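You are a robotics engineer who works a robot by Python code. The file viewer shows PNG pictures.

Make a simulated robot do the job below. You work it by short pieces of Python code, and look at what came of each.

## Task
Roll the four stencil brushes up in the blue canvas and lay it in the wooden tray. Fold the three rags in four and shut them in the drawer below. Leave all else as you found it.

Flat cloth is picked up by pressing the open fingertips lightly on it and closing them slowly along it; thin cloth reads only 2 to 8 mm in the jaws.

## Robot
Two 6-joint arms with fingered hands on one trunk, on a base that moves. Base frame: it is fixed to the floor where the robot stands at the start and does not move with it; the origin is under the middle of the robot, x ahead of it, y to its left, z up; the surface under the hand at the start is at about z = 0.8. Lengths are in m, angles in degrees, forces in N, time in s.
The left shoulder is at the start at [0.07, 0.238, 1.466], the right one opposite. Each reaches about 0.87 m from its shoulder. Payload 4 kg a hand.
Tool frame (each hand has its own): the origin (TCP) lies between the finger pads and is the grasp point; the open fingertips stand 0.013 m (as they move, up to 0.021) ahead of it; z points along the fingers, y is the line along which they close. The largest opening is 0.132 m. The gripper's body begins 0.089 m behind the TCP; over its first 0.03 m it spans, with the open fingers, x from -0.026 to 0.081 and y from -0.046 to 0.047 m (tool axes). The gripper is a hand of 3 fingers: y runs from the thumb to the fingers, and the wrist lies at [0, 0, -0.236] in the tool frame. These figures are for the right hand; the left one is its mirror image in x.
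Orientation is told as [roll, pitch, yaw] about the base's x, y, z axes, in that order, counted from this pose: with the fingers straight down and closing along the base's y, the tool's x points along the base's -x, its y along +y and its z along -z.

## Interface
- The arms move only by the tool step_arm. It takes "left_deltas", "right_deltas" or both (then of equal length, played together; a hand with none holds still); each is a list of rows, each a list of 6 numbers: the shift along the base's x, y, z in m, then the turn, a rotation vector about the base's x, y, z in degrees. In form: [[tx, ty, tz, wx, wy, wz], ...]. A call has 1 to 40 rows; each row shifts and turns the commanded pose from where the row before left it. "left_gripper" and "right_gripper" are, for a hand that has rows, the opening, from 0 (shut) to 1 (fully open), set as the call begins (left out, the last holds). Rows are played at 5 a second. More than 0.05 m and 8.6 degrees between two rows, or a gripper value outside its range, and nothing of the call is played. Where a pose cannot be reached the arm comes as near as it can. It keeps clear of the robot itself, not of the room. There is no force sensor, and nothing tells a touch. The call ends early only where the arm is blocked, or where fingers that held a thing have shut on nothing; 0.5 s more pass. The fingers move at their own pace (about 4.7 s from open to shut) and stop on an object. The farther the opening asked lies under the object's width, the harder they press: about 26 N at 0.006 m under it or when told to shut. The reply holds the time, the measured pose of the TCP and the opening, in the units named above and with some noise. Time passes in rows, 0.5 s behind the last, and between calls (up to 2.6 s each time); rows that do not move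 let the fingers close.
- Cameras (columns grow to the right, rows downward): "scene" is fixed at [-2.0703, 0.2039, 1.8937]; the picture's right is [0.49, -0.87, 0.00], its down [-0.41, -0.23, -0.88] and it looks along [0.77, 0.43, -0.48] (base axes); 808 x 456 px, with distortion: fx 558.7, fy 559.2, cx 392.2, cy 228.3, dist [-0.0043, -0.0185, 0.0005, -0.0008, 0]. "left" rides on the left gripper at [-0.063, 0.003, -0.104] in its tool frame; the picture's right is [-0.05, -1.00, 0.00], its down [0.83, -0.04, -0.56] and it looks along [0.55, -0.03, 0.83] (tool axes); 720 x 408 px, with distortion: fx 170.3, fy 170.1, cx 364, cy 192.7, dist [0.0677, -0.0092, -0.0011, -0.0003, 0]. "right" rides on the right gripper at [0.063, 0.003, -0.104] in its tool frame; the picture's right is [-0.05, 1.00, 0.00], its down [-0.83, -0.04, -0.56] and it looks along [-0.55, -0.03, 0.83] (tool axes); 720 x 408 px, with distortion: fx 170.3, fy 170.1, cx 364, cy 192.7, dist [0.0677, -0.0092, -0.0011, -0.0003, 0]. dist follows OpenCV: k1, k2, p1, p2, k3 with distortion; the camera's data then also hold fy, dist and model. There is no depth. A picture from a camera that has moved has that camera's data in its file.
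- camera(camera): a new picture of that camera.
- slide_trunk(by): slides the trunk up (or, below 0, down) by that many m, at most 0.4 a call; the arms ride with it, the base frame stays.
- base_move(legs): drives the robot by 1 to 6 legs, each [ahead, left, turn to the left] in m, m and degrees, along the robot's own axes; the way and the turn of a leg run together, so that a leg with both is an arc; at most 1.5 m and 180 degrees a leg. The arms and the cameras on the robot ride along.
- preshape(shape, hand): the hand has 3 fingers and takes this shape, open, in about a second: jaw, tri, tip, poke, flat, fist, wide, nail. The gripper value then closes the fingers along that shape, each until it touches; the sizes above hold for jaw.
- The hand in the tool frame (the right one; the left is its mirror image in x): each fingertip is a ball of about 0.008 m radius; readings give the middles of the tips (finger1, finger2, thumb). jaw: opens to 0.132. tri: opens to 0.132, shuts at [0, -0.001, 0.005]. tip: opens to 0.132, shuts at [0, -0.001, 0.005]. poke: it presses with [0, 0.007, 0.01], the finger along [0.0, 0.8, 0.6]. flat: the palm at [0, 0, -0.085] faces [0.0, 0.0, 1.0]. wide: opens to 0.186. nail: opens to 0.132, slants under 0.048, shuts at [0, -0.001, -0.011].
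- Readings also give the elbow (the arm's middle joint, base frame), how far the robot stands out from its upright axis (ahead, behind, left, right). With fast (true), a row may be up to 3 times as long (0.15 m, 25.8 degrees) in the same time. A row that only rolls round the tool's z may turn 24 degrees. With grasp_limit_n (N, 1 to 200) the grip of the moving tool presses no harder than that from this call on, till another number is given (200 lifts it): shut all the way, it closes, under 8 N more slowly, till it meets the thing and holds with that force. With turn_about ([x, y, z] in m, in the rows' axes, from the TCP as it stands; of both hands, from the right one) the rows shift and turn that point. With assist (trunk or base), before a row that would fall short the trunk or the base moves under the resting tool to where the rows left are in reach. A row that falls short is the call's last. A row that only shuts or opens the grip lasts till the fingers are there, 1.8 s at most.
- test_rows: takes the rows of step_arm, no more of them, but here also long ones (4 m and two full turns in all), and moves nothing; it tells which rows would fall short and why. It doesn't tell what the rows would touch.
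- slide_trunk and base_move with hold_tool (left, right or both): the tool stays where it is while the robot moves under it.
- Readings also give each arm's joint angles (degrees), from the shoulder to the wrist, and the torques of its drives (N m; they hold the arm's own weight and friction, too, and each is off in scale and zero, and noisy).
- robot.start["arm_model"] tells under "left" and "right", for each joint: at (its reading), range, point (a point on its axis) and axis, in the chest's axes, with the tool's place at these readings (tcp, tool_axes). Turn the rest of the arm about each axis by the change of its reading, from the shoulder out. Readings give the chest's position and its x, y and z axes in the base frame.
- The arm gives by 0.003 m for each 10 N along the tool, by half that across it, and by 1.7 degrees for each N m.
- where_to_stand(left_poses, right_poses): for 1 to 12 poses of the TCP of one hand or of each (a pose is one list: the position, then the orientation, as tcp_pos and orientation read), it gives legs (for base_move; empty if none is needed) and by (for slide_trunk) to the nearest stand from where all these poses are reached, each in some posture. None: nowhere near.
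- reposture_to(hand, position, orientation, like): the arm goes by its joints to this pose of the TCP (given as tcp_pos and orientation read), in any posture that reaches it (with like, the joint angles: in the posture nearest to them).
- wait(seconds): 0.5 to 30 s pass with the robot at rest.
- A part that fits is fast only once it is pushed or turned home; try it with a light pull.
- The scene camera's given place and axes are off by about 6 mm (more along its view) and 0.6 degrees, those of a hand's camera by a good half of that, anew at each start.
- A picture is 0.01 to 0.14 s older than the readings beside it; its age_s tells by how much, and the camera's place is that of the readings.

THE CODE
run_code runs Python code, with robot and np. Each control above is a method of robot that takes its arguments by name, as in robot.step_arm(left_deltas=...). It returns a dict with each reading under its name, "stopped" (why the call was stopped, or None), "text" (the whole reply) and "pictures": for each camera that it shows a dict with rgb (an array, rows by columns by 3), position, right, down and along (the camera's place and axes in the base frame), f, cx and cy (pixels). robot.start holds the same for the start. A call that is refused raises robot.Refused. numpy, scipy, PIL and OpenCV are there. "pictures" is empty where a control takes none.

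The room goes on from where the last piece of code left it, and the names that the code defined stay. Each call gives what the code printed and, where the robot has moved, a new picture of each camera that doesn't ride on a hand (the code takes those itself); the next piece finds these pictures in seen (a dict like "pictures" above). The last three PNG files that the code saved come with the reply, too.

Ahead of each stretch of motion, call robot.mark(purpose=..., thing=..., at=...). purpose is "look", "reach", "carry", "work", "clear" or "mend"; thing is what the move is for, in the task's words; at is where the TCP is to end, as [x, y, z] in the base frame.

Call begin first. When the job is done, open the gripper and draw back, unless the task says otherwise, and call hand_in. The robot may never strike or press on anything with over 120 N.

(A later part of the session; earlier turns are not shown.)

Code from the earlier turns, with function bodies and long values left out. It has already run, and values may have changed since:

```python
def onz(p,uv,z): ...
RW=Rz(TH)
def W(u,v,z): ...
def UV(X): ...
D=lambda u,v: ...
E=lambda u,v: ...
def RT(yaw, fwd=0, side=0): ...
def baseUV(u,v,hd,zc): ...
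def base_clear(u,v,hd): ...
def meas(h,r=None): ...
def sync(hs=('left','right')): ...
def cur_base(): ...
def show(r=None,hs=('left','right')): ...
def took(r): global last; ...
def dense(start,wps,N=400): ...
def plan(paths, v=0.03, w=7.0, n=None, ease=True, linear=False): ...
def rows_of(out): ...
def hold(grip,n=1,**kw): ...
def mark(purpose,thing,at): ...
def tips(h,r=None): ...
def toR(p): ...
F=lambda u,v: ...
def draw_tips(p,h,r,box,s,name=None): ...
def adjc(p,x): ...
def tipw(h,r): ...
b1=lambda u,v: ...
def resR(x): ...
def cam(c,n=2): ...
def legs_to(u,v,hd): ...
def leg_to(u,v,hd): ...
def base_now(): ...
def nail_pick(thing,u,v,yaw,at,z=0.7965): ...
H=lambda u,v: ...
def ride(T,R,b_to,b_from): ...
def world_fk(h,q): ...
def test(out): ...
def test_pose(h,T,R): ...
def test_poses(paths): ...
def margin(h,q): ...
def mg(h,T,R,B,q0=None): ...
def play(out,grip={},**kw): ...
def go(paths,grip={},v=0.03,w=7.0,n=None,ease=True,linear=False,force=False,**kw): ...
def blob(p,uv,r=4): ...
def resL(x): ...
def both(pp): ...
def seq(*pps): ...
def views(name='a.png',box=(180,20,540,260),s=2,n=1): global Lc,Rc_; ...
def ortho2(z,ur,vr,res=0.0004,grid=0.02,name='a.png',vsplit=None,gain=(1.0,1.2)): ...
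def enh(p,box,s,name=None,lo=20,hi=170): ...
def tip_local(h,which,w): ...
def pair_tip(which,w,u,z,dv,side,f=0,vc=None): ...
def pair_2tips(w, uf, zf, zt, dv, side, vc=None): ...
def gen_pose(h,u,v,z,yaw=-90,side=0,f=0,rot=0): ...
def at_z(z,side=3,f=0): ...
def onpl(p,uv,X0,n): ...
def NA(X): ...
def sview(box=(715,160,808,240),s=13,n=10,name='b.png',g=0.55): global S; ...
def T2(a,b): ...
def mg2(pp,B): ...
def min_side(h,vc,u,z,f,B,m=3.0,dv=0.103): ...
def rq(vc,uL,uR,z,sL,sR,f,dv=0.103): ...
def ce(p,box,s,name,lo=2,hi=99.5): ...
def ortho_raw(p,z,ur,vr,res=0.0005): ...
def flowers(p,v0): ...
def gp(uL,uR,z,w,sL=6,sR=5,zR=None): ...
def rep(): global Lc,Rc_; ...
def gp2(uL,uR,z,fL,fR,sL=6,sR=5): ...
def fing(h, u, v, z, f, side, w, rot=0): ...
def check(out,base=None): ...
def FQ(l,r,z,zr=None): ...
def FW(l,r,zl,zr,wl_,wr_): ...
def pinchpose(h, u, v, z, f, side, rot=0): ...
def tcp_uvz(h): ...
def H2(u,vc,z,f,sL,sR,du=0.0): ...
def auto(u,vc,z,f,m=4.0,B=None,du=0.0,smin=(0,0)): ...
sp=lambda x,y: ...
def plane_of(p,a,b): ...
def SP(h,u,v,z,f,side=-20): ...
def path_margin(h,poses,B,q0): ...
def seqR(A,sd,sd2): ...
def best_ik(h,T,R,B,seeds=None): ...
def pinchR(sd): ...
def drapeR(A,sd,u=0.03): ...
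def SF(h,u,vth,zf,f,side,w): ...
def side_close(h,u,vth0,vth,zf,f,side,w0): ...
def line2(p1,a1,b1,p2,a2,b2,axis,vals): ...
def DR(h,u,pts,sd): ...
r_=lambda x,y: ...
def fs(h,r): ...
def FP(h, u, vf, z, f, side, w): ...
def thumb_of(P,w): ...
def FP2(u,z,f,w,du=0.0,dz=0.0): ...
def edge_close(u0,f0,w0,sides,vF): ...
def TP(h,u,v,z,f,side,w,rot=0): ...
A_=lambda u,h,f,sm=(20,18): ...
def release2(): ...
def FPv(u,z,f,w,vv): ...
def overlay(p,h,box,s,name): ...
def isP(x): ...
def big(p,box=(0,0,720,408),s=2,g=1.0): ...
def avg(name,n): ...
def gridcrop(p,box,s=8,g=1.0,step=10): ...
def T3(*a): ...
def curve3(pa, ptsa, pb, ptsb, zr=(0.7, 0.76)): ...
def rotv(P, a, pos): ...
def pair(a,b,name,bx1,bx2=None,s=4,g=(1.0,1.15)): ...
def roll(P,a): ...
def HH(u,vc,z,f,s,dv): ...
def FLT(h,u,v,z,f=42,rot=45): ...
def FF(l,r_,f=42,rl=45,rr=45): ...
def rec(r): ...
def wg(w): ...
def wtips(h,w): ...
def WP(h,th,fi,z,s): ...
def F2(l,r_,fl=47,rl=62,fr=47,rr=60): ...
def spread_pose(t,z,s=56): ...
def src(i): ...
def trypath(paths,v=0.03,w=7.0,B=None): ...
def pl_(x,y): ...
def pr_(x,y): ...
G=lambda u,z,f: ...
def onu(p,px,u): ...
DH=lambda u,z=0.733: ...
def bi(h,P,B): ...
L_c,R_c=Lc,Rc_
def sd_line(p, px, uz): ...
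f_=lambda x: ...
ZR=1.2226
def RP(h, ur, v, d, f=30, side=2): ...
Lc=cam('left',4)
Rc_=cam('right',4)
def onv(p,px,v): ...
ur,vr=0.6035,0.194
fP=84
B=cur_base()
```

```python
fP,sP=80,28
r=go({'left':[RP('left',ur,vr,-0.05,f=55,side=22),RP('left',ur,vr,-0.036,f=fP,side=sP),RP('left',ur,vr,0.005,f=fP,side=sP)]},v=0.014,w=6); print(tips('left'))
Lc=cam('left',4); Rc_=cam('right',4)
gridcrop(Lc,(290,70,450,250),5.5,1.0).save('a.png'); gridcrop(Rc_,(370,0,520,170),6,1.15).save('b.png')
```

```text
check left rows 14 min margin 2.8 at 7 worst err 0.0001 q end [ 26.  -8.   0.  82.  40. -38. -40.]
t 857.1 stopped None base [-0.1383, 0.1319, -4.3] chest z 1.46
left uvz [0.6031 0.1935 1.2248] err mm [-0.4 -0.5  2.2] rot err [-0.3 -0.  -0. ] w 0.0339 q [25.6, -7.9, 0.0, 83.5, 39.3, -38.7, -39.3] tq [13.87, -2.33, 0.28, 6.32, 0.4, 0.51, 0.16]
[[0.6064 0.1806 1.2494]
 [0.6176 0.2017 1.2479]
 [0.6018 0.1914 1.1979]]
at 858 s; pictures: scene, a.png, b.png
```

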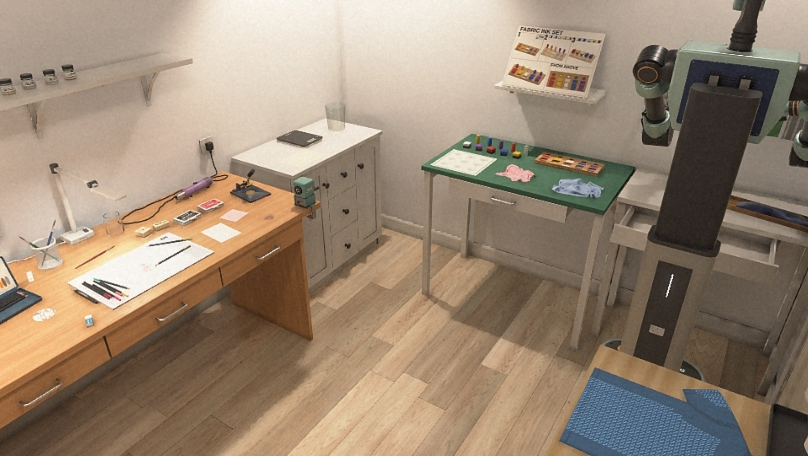

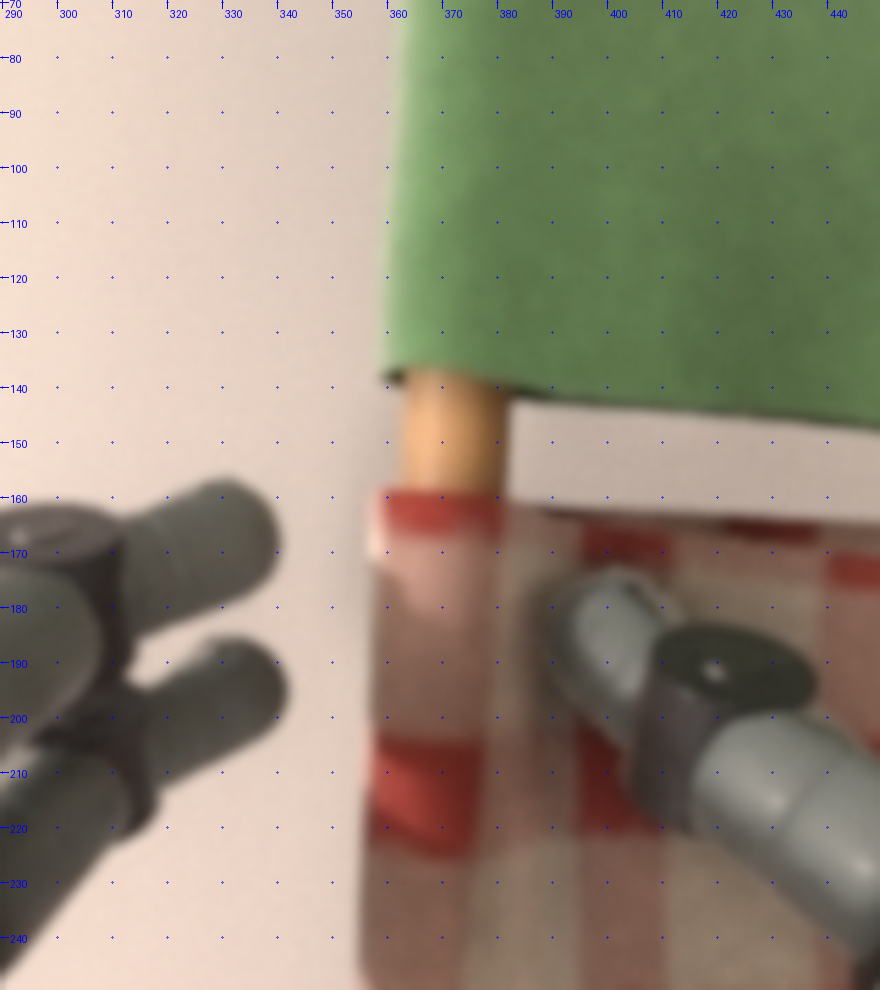

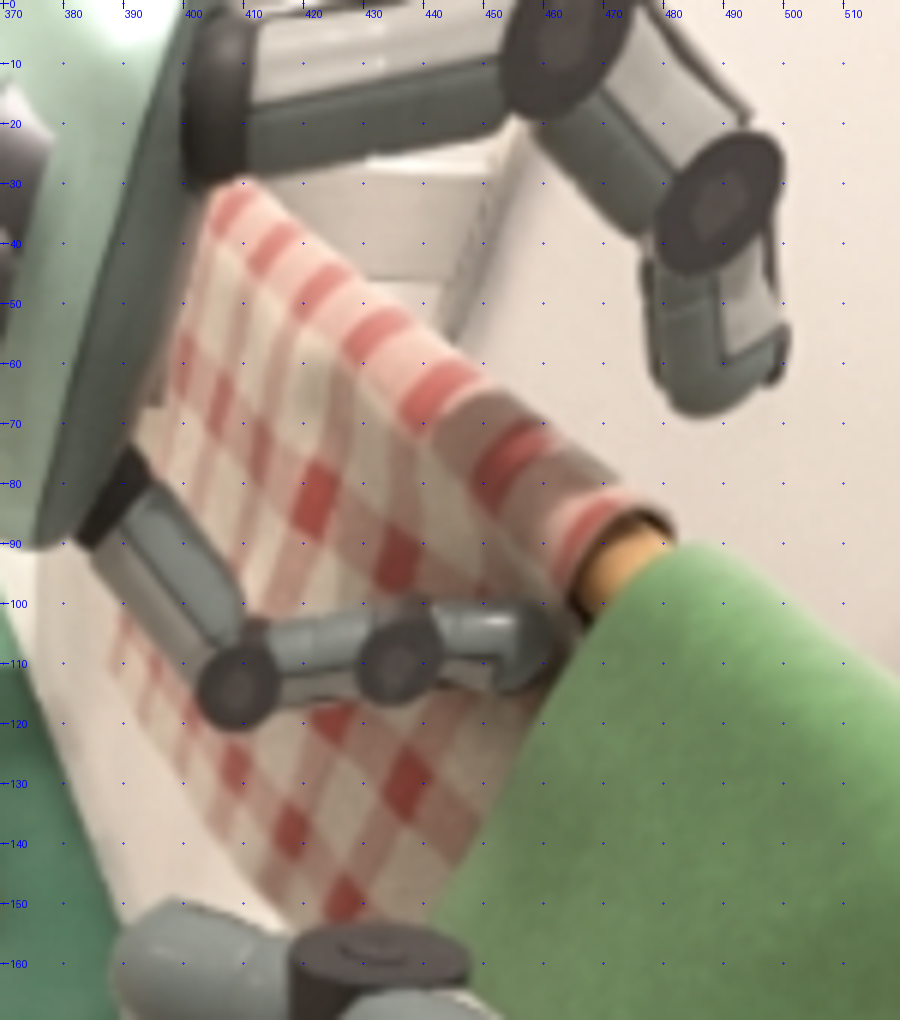

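```python
def RQ(h,ur,v,d,f,side,dz=-0.0018):
    _,R=gen_pose(h,0,0,0,side=side,f=f); a=np.radians(f)
    return (W(ur+d*np.sin(a),v,ZR+dz-d*np.cos(a))-0.005*R[:,2],R)
vq=0.192
r=play({'left':[RQ('left',ur,vq,0.006,fP,sP)]*3},{'left':0.0},grasp_limit_n=8); show(r,['left']); print(tips('left'))
La1=cam('left',2); Ra1=cam('right',2)
mark('work','red checked rag',W(0.58,0.23,1.38))
r=play({'left':[RQ('left',ur,vq,d,fP,sP) for d in (0.003,0.0,-0.003,-0.006,-0.009,-0.012,-0.015)]}); show(r,['left']); print(tips('left'))
Lc=cam('left',2); Rc_=cam('right',2)
pair(La1,Lc,'a.png',(300,110,430,250),s=6,g=(1,1)); pair(Ra1,Rc_,'b.png',(380,20,510,150),s=6,g=(1.15,1.15))
```

```text
t 859.7 stopped None base [-0.1383, 0.1319, -4.3] chest z 1.4599
left uvz [0.6036 0.1941 1.2212] err mm [-1.4 -0.2  0.7] rot err [-0.2  0.1 -0.1] w 0.0104 q [25.5, -7.8, 0.0, 83.0, 39.7, -38.4, -39.7] tq [15.0, -1.75, 0.35, 7.07, 0.57, 0.76, 0.15]
[[0.6058 0.1808 1.2361]
 [0.616  0.2019 1.2334]
 [0.6057 0.1925 1.2039]]
t 861.8 stopped None base [-0.1384, 0.1319, -4.3] chest z 1.46
left uvz [0.5835 0.1936 1.2279] err mm [-0.9 -0.8  3.7] rot err [-0.3 -0.3 -0. ] w 0.0034 q [22.3, -8.5, 0.0, 88.8, 37.7, -40.4, -38.1] tq [10.39, -1.43, 0.36, 3.99, 0.17, -0.03, 0.14]
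[[0.582  0.1829 1.2325]
 [0.5956 0.2021 1.2313]
 [0.5837 0.1927 1.2168]]
at 862 s; pictures: scene, a.png, b.png
```

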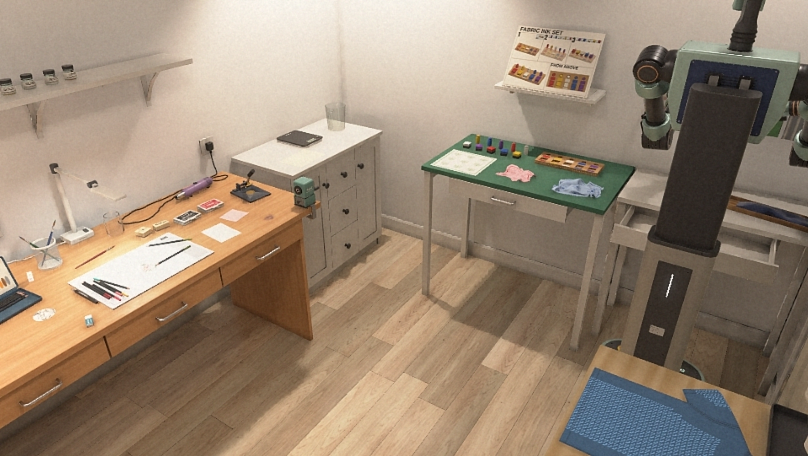

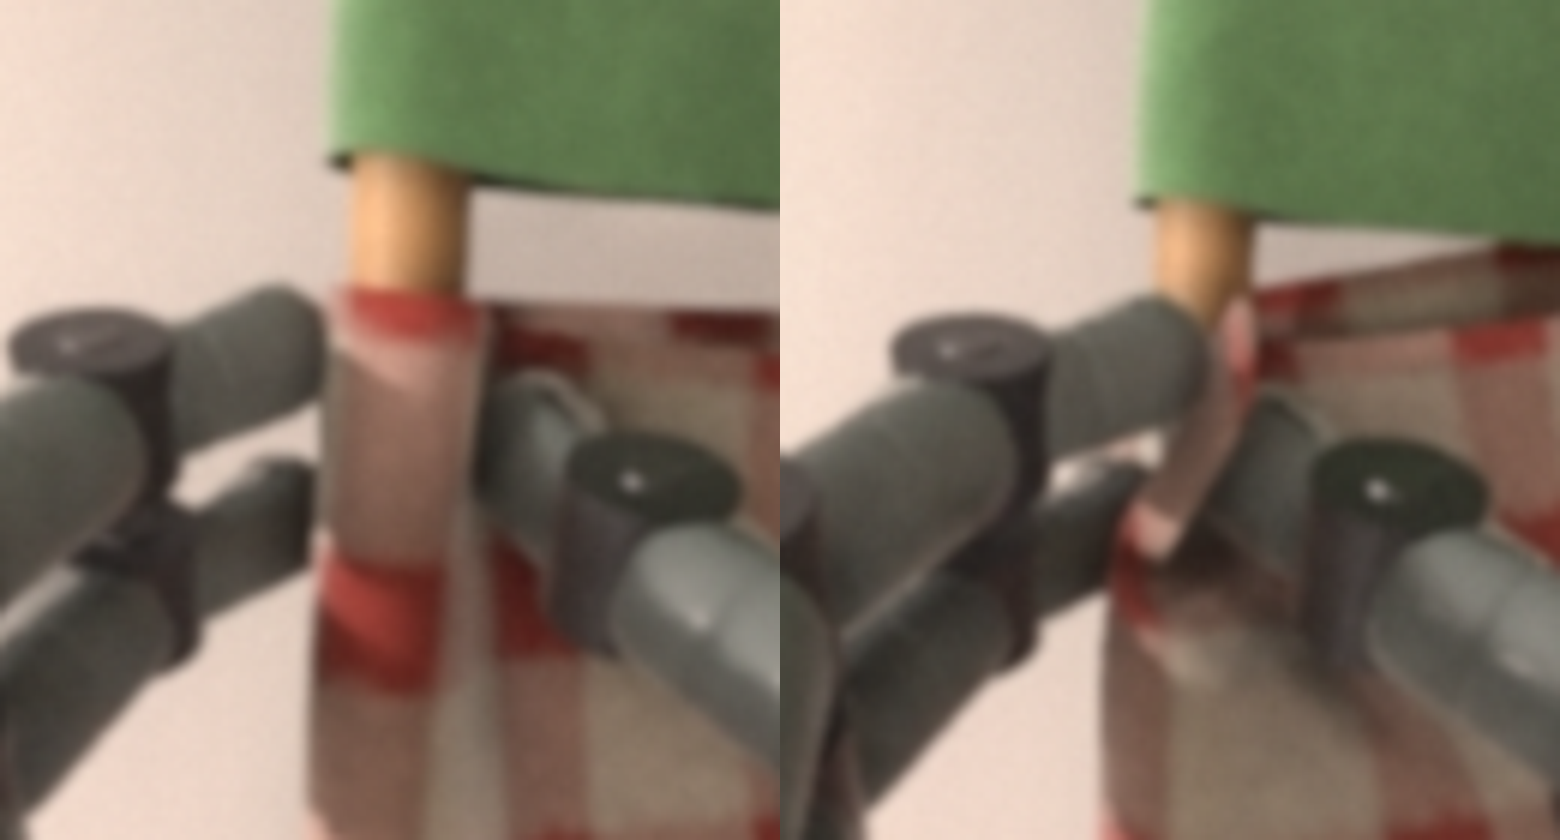

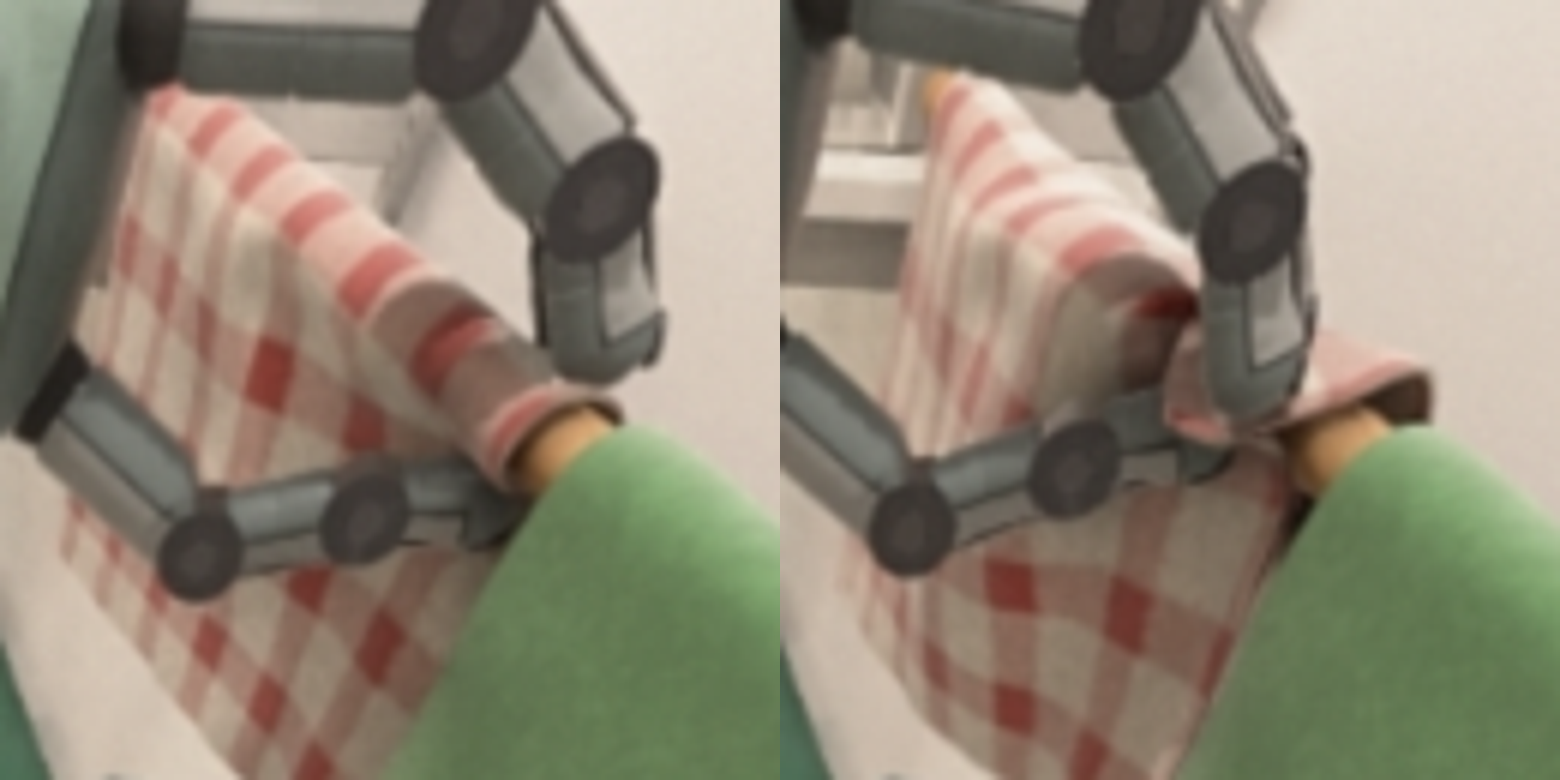

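```python
pl=[gen_pose('left',0.590,0.197,1.262,side=28,f=64),gen_pose('left',0.598,0.213,1.32,side=30,f=44),gen_pose('left',0.598,0.24,1.385,side=32,f=28)]
pr=[gen_pose('right',0.475,0.07,1.235,side=74,f=8,rot=-8),gen_pose('right',0.505,0.09,1.265,side=77,f=8,rot=-8),gen_pose('right',0.54,0.115,1.295,side=80,f=6,rot=-10)]
r=go({'left':pl,'right':pr},{'left':0.0,'right':0.06},v=0.014,w=5,grasp_limit_n=16)
took(robot.wait(seconds=1.0))
Lc=cam('left',3); Rc_=cam('right',3)
gridcrop(Lc,(260,60,500,320),4,1.0).save('a.png'); gridcrop(Rc_,(300,0,520,220),5,1.15).save('b.png')
```

```text
check left rows 15 min margin 2.1 at 0 worst err 0.0000 q end [ 72.   1.   0.  56.  33. -99.   5.]
check right rows 15 min margin 20.4 at 14 worst err 0.0000 q end [ 49.  -0.   0.  58.  77. -82.  13.]
t 867.3 stopped None base [-0.1383, 0.1319, -4.3] chest z 1.46
left uvz [0.598  0.2399 1.3864] err mm [-0.  -0.1  1.4] rot err [-0.  -0.4 -0.1] w 0.002 q [71.4, 0.7, 0.0, 58.5, 33.1, -99.8, 5.7] tq [19.86, 0.01, 0.34, 5.16, 0.47, 0.38, 0.11]
right uvz [0.5392 0.1151 1.2954] err mm [-0.8  0.1  0.4] rot err [-0.3 -0.3  0. ] w 0.0591 q [48.2, -0.4, 0.0, 60.2, 76.5, -82.7, 13.6] tq [18.67, 0.18, -0.17, 6.97, 0.91, 0.25, 0.06]
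at 868 s; pictures: scene, a.png, b.png
```

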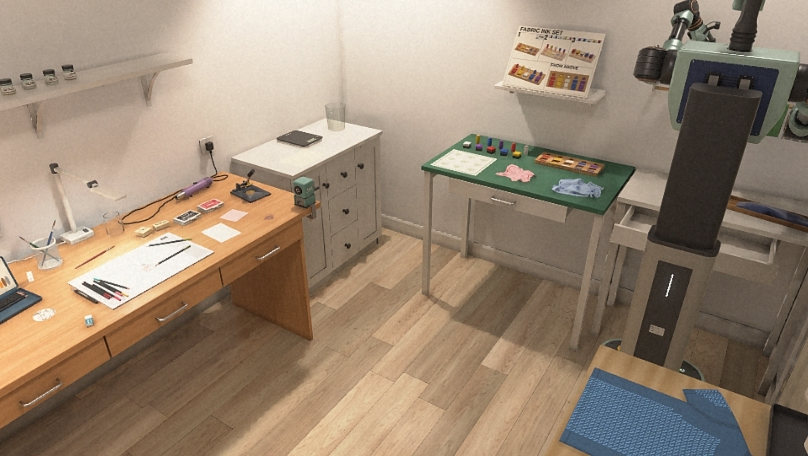

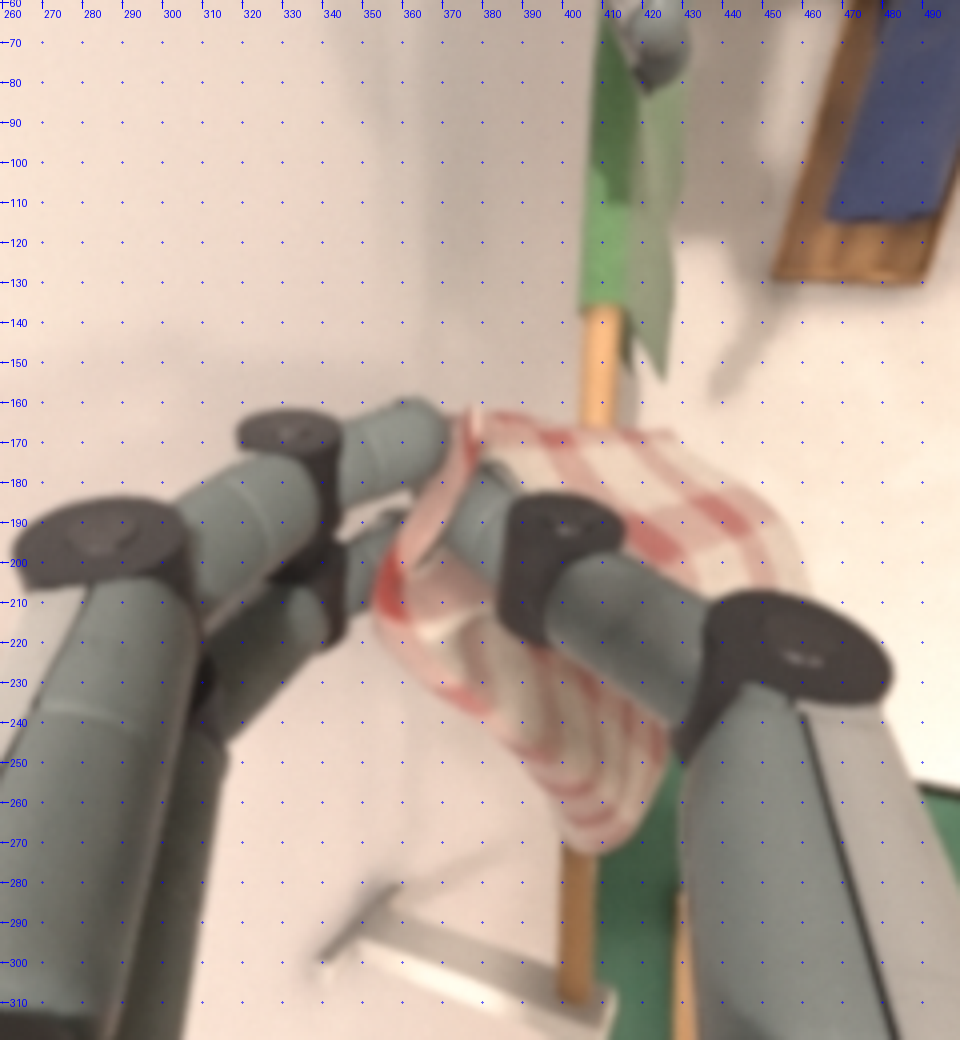

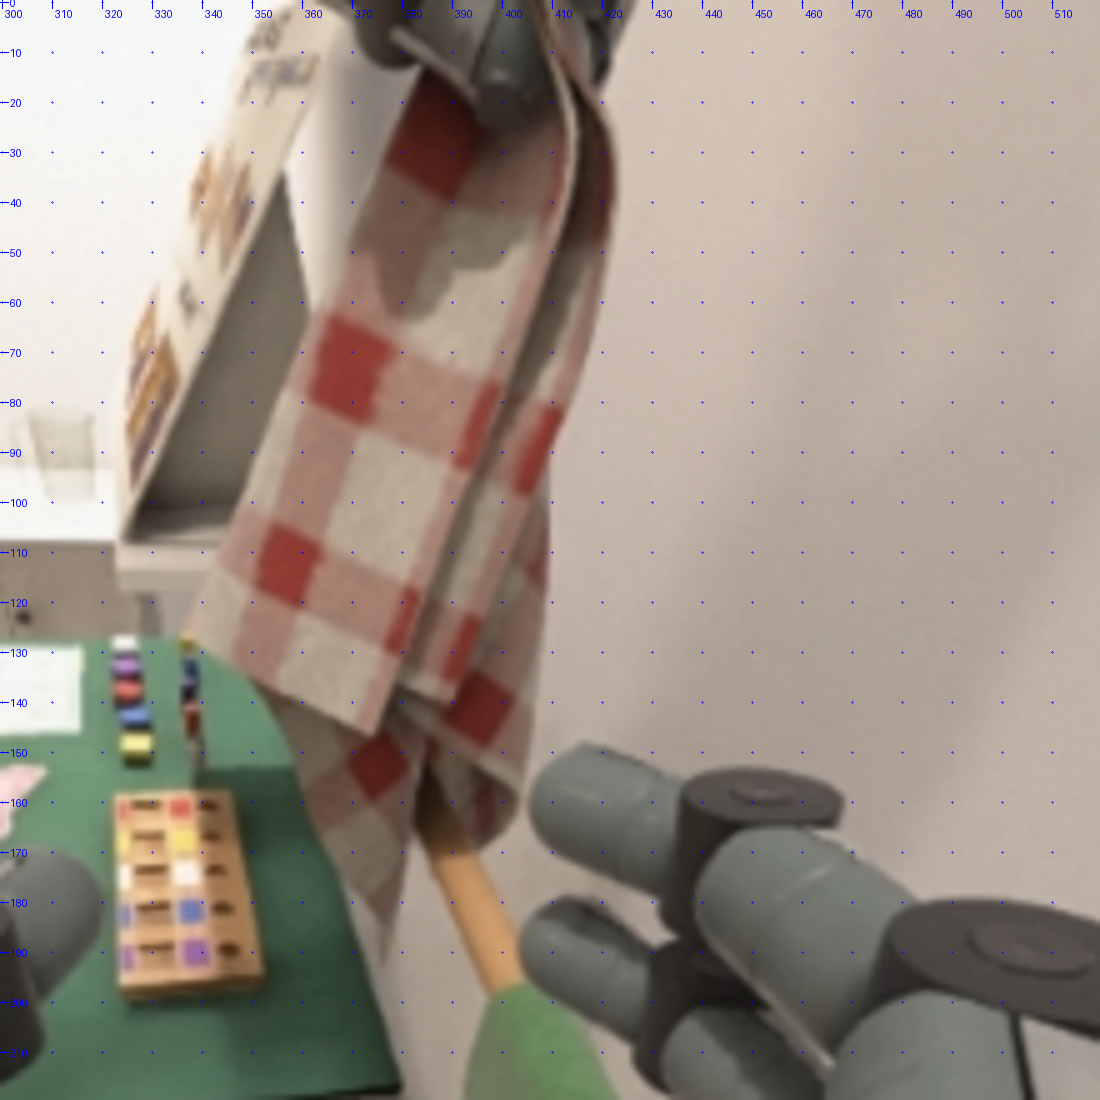

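```python
print('front corner',T3((Lc,(427.5,167.3)),(Rc_,(374.5,147))))
print('sq3',T3((Lc,(439,187.5)),(Rc_,(357,112.5))))
print('sq2',T3((Lc,(423,194)),(Rc_,(369,73))))
print('edge sq3',T3((Lc,(417.5,168)),(Rc_,(380,124))))
print('edge sq2',T3((Lc,(398,169)),(Rc_,(395,85))))
print('hem',T3((Lc,(450,182)),(Rc_,(350,135))))
print('crest',T3((Lc,(462,205)),(Rc_,(335,125))))
for v_ in (0.215,0.225,0.235): print('back corner',onv(Rc_,(390,140.5),v_).round(4),'front',onv(Rc_,(374.5,147),v_).round(4))
gridcrop(Lc,(365,150,475,225),11,1.0,5).save('a.png')
```

```text
front corner (array([0.5722, 0.2113, 1.2682]), [[-0.4, -0.1], [-0.4, 0.0]])
sq3 (array([0.5546, 0.2366, 1.2998]), [[1.1, 0.2], [0.9, -0.0]])
sq2 (array([0.5661, 0.2432, 1.3365]), [[-0.4, -0.1], [-0.3, 0.0]])
edge sq3 (array([0.5781, 0.2155, 1.2948]), [[0.7, 0.2], [0.7, -0.1]])
edge sq2 (array([0.59  , 0.2206, 1.3314]), [[0.5, 0.2], [0.5, -0.1]])
hem (array([0.5453, 0.2296, 1.2757]), [[1.0, 0.1], [0.8, 0.0]])
crest (array([0.5305, 0.2545, 1.2776]), [[3.5, 0.4], [2.4, 0.2]])
back corner [0.5928 0.215  1.2742] front [0.5737 0.215  1.2662]
back corner [0.5966 0.225  1.269 ] front [0.5766 0.225  1.2605]
back corner [0.6005 0.235  1.2637] front [0.5794 0.235  1.2548]
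at 868 s; pictures: a.png
```

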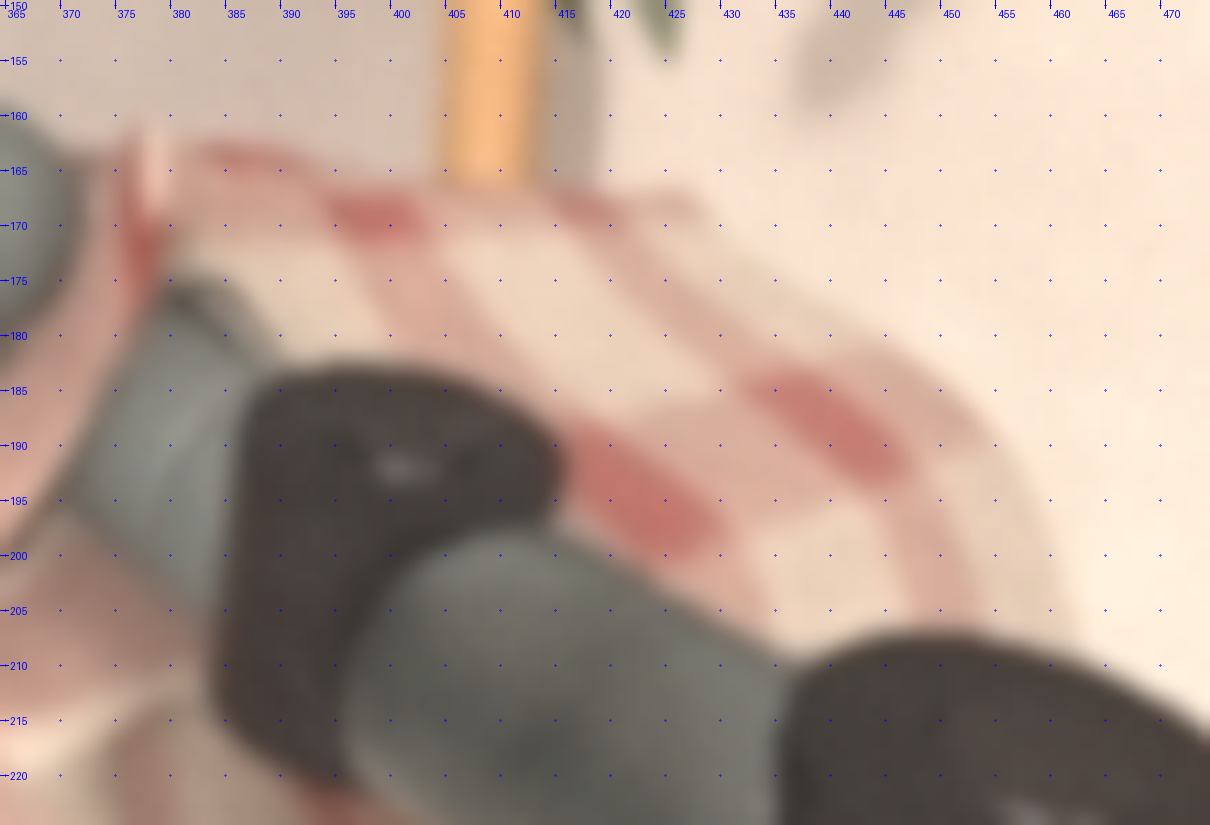

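```python
PLh=gen_pose('left',0.515,0.25,1.385,side=34,f=22,rot=-20)
PRh=gen_pose('right',0.495,0.135,1.295,side=80,f=0,rot=-2)
print(bi('left',PLh,B),bi('right',gen_pose('right',0.50,0.235,1.285,side=80,f=0,rot=0),B))
r=go({'left':[PLh],'right':[PRh]},v=0.012,w=4)
took(robot.wait(seconds=1.0))
Lc=cam('left',3); Rc_=cam('right',3)
gridcrop(Lc,(300,100,500,300),5,1.0).save('a.png'); gridcrop(Rc_,(280,0,480,220),5,1.15).save('b.png')
```

```text
(-99.0, None) (8.5, [52, -12, 0, 49, 71, -84, 13])
check left rows 9 min margin 0.0 at 7 worst err 0.0111 q end [  70.    5.    0.   61.   48. -115.   -3.]
check right rows 9 min margin 18.1 at 8 worst err 0.0001 q end [ 47.  -2.   0.  61.  78. -90.  19.]
Traceback (most recent call last):
  File "code353", line 4, in <module>
    r=go({'left':[PLh],'right':[PRh]},v=0.012,w=4)
  File "code41", line 22, in go
    out=plan(paths,v,w,n,ease,linear); check(out)
                                       ~~~~~^^^^^
  File "code110", line 10, in check
    if mmin<99: raise RuntimeError('margin too small')
                ^^^^^^^^^^^^^^^^^^^^^^^^^^^^^^^^^^^^^^
RuntimeError: margin too small
at 868 s; pictures: none, as the robot has not moved
```

```python
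PLh=gen_pose('left',0.512,0.25,1.35,side=42,f=32,rot=-20)
PRh=gen_pose('right',0.49,0.135,1.262,side=80,f=0,rot=-2)
print(bi('left',PLh,B),bi('right',gen_pose('right',0.49,0.235,1.25,side=80,f=0,rot=0),B))
r=go({'left':[gen_pose('left',0.555,0.245,1.378,side=37,f=31,rot=-10),PLh],'right':[gen_pose('right',0.515,0.125,1.285,side=80,f=3,rot=-6),PRh]},v=0.012,w=4)
took(robot.wait(seconds=1.0))
Lc=cam('left',3); Rc_=cam('right',3)
gridcrop(Lc,(300,100,500,300),5,1.0).save('a.png'); gridcrop(Rc_,(280,0,480,220),5,1.15).save('b.png')
```

```text
(6.3, [60, 9, 0, 68, 60, -109, -9]) (8.1, [48, -13, 0, 49, 70, -83, 10])
check left rows 10 min margin 6.3 at 9 worst err 0.0000 q end [  60.    9.    0.   68.   60. -109.   -9.]
check right rows 10 min margin 17.5 at 9 worst err 0.0001 q end [ 44.  -2.   0.  60.  78. -90.  15.]
t 871.3 stopped None base [-0.1383, 0.1319, -4.3] chest z 1.46
left uvz [0.512  0.2498 1.3517] err mm [ 0.  -0.2  1.7] rot err [0.1 0.1 0. ] w 0.002 q [59.8, 8.9, 0.0, 69.4, 60.5, -109.3, -7.7] tq [18.09, 1.05, 0.36, 4.97, 0.55, 0.37, 0.12]
right uvz [0.4892 0.1356 1.2628] err mm [-0.8  0.6  0.8] rot err [-0.1 -0.1 -0.2] w 0.0591 q [43.6, -2.3, 0.0, 62.4, 77.7, -89.7, 15.9] tq [17.8, -0.8, -0.14, 6.56, 0.87, 0.25, 0.02]
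at 872 s; pictures: scene, a.png, b.png
```

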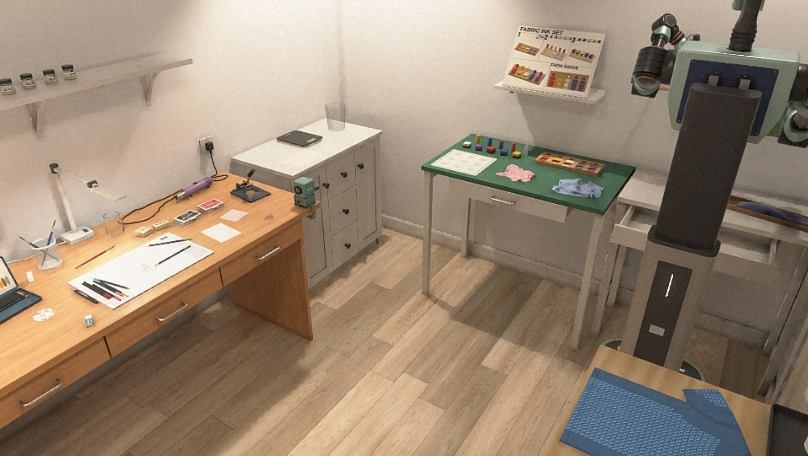

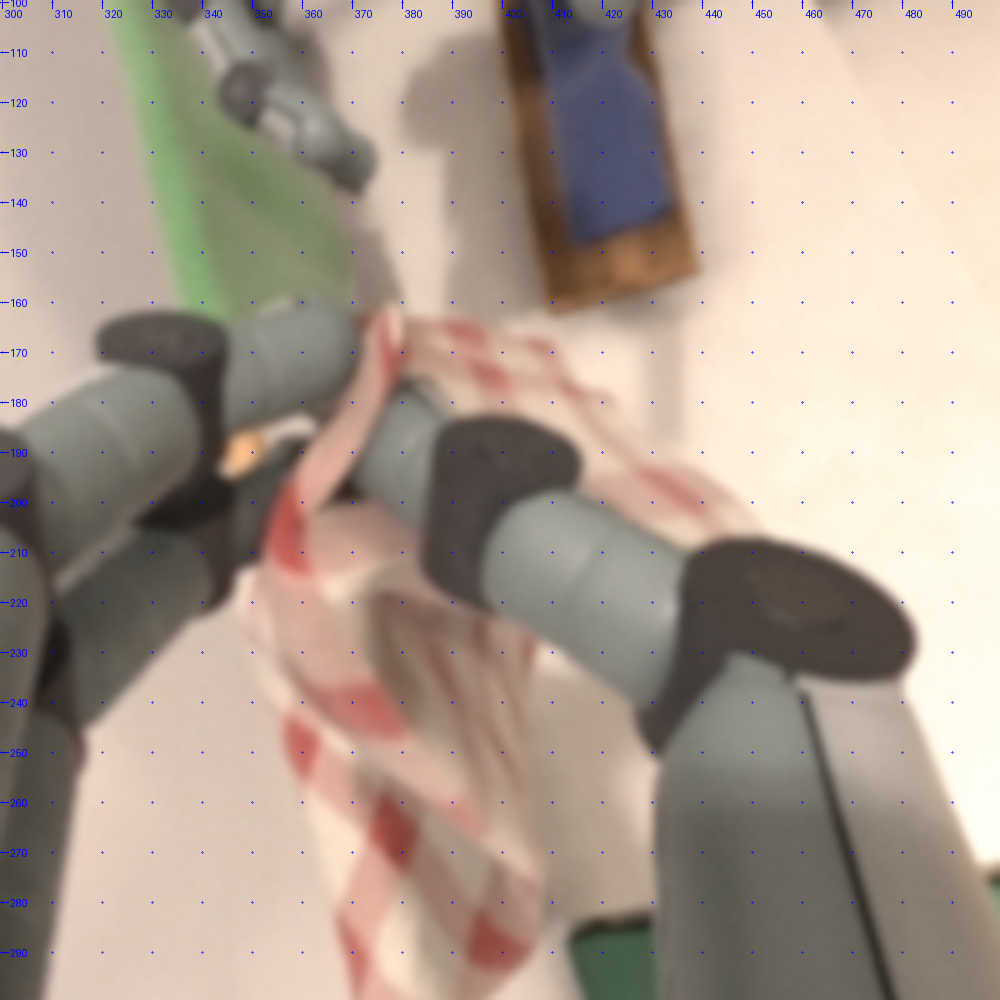

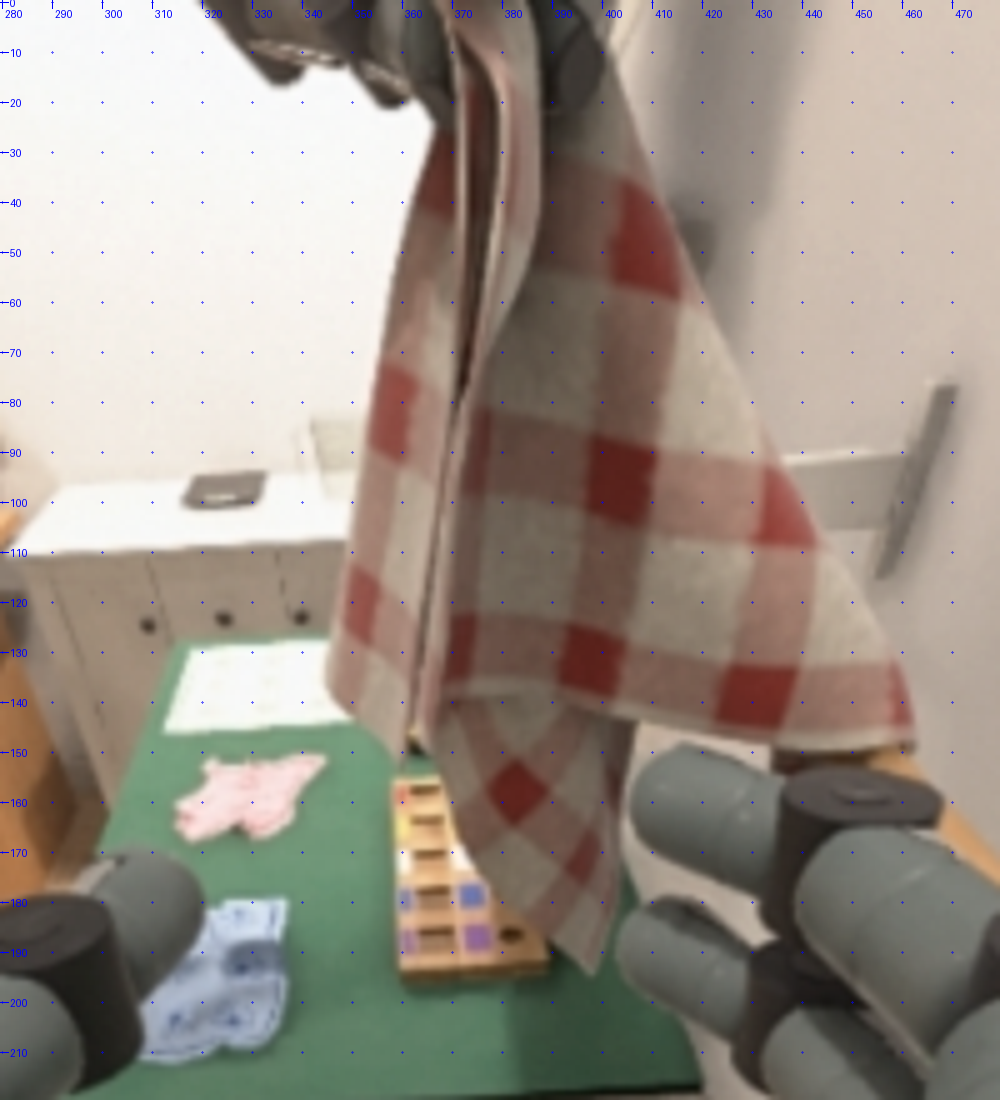

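```python
gridcrop(Lc,(365,150,465,220),11,1.0,5).save('a.png'); gridcrop(Rc_,(335,100,405,170),14,1.2,5).save('b.png')
for a in ((422,180),(410,168),(414,176)):
    print(a,T3((Lc,a),(Rc_,(360,153))),T3((Lc,a),(Rc_,(365,151))))
print('sq3',T3((Lc,(434,198)),(Rc_,(351.5,120))))
```

```text
(422, 180) (array([0.4878, 0.2271, 1.2322]), [[0.2, -0.1], [0.2, -0.0]]) (array([0.4909, 0.2276, 1.2338]), [[-2.3, 1.0], [-2.4, 0.4]])
(410, 168) (array([0.4912, 0.2094, 1.2433]), [[2.6, -1.3], [3.1, -0.7]]) (array([0.494 , 0.21  , 1.2445]), [[0.4, -0.2], [0.5, -0.1]])
(414, 176) (array([0.4911, 0.2194, 1.2373]), [[2.6, -1.2], [2.9, -0.6]]) (array([0.494 , 0.22  , 1.2386]), [[0.3, -0.1], [0.3, -0.1]])
sq3 (array([0.4802, 0.2583, 1.2597]), [[0.4, -0.2], [0.4, -0.1]])
at 872 s; pictures: a.png, b.png
```

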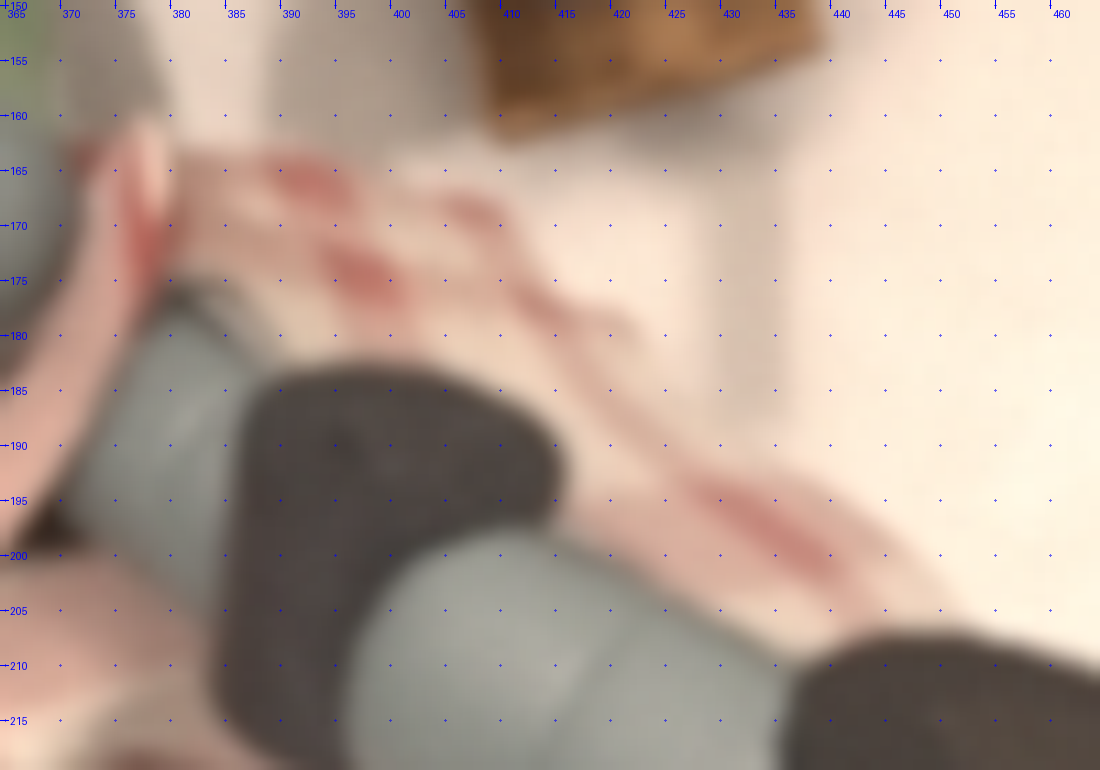

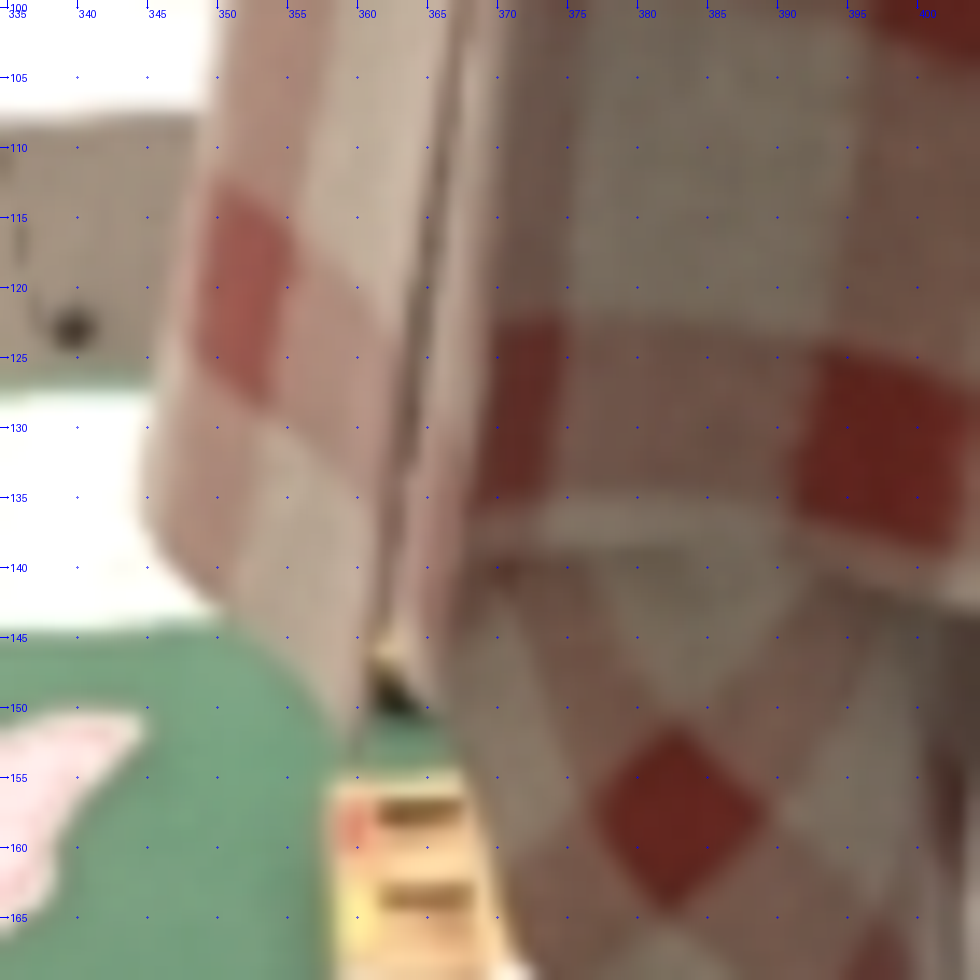

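```python
GR=gen_pose('right',0.4885,0.2385,1.2625,side=78,f=0,rot=2); zt=GR[1][:,2]
mark('reach','red checked rag, its two right corners',GR[0])
r=go({'right':[(GR[0]-0.04*zt,GR[1]),GR]},{'right':0.034},v=0.016,w=4); print(tips('right'))
Lc=cam('left',3); Rc_=cam('right',3)
gridcrop(Lc,(330,110,480,240),7,1.0).save('a.png'); gridcrop(Rc_,(290,90,450,250),6,1.2).save('b.png')
```

```text
check right rows 9 min margin 8.0 at 8 worst err 0.0000 q end [ 51. -13.   0.  48.  69. -86.  11.]
t 875.3 stopped None base [-0.1383, 0.1319, -4.3] chest z 1.46
right uvz [0.4873 0.2393 1.2639] err mm [-1.2  0.8  1.4] rot err [-0.1 -0.3  0. ] w 0.0333 q [49.8, -13.3, 0.0, 51.1, 68.1, -86.2, 12.1] tq [19.16, -2.37, -0.23, 6.37, 0.99, 0.27, -0.03]
[[0.5125 0.248  1.2747]
 [0.5122 0.2424 1.251 ]
 [0.461  0.2428 1.2622]]
at 875 s; pictures: scene, a.png, b.png
```

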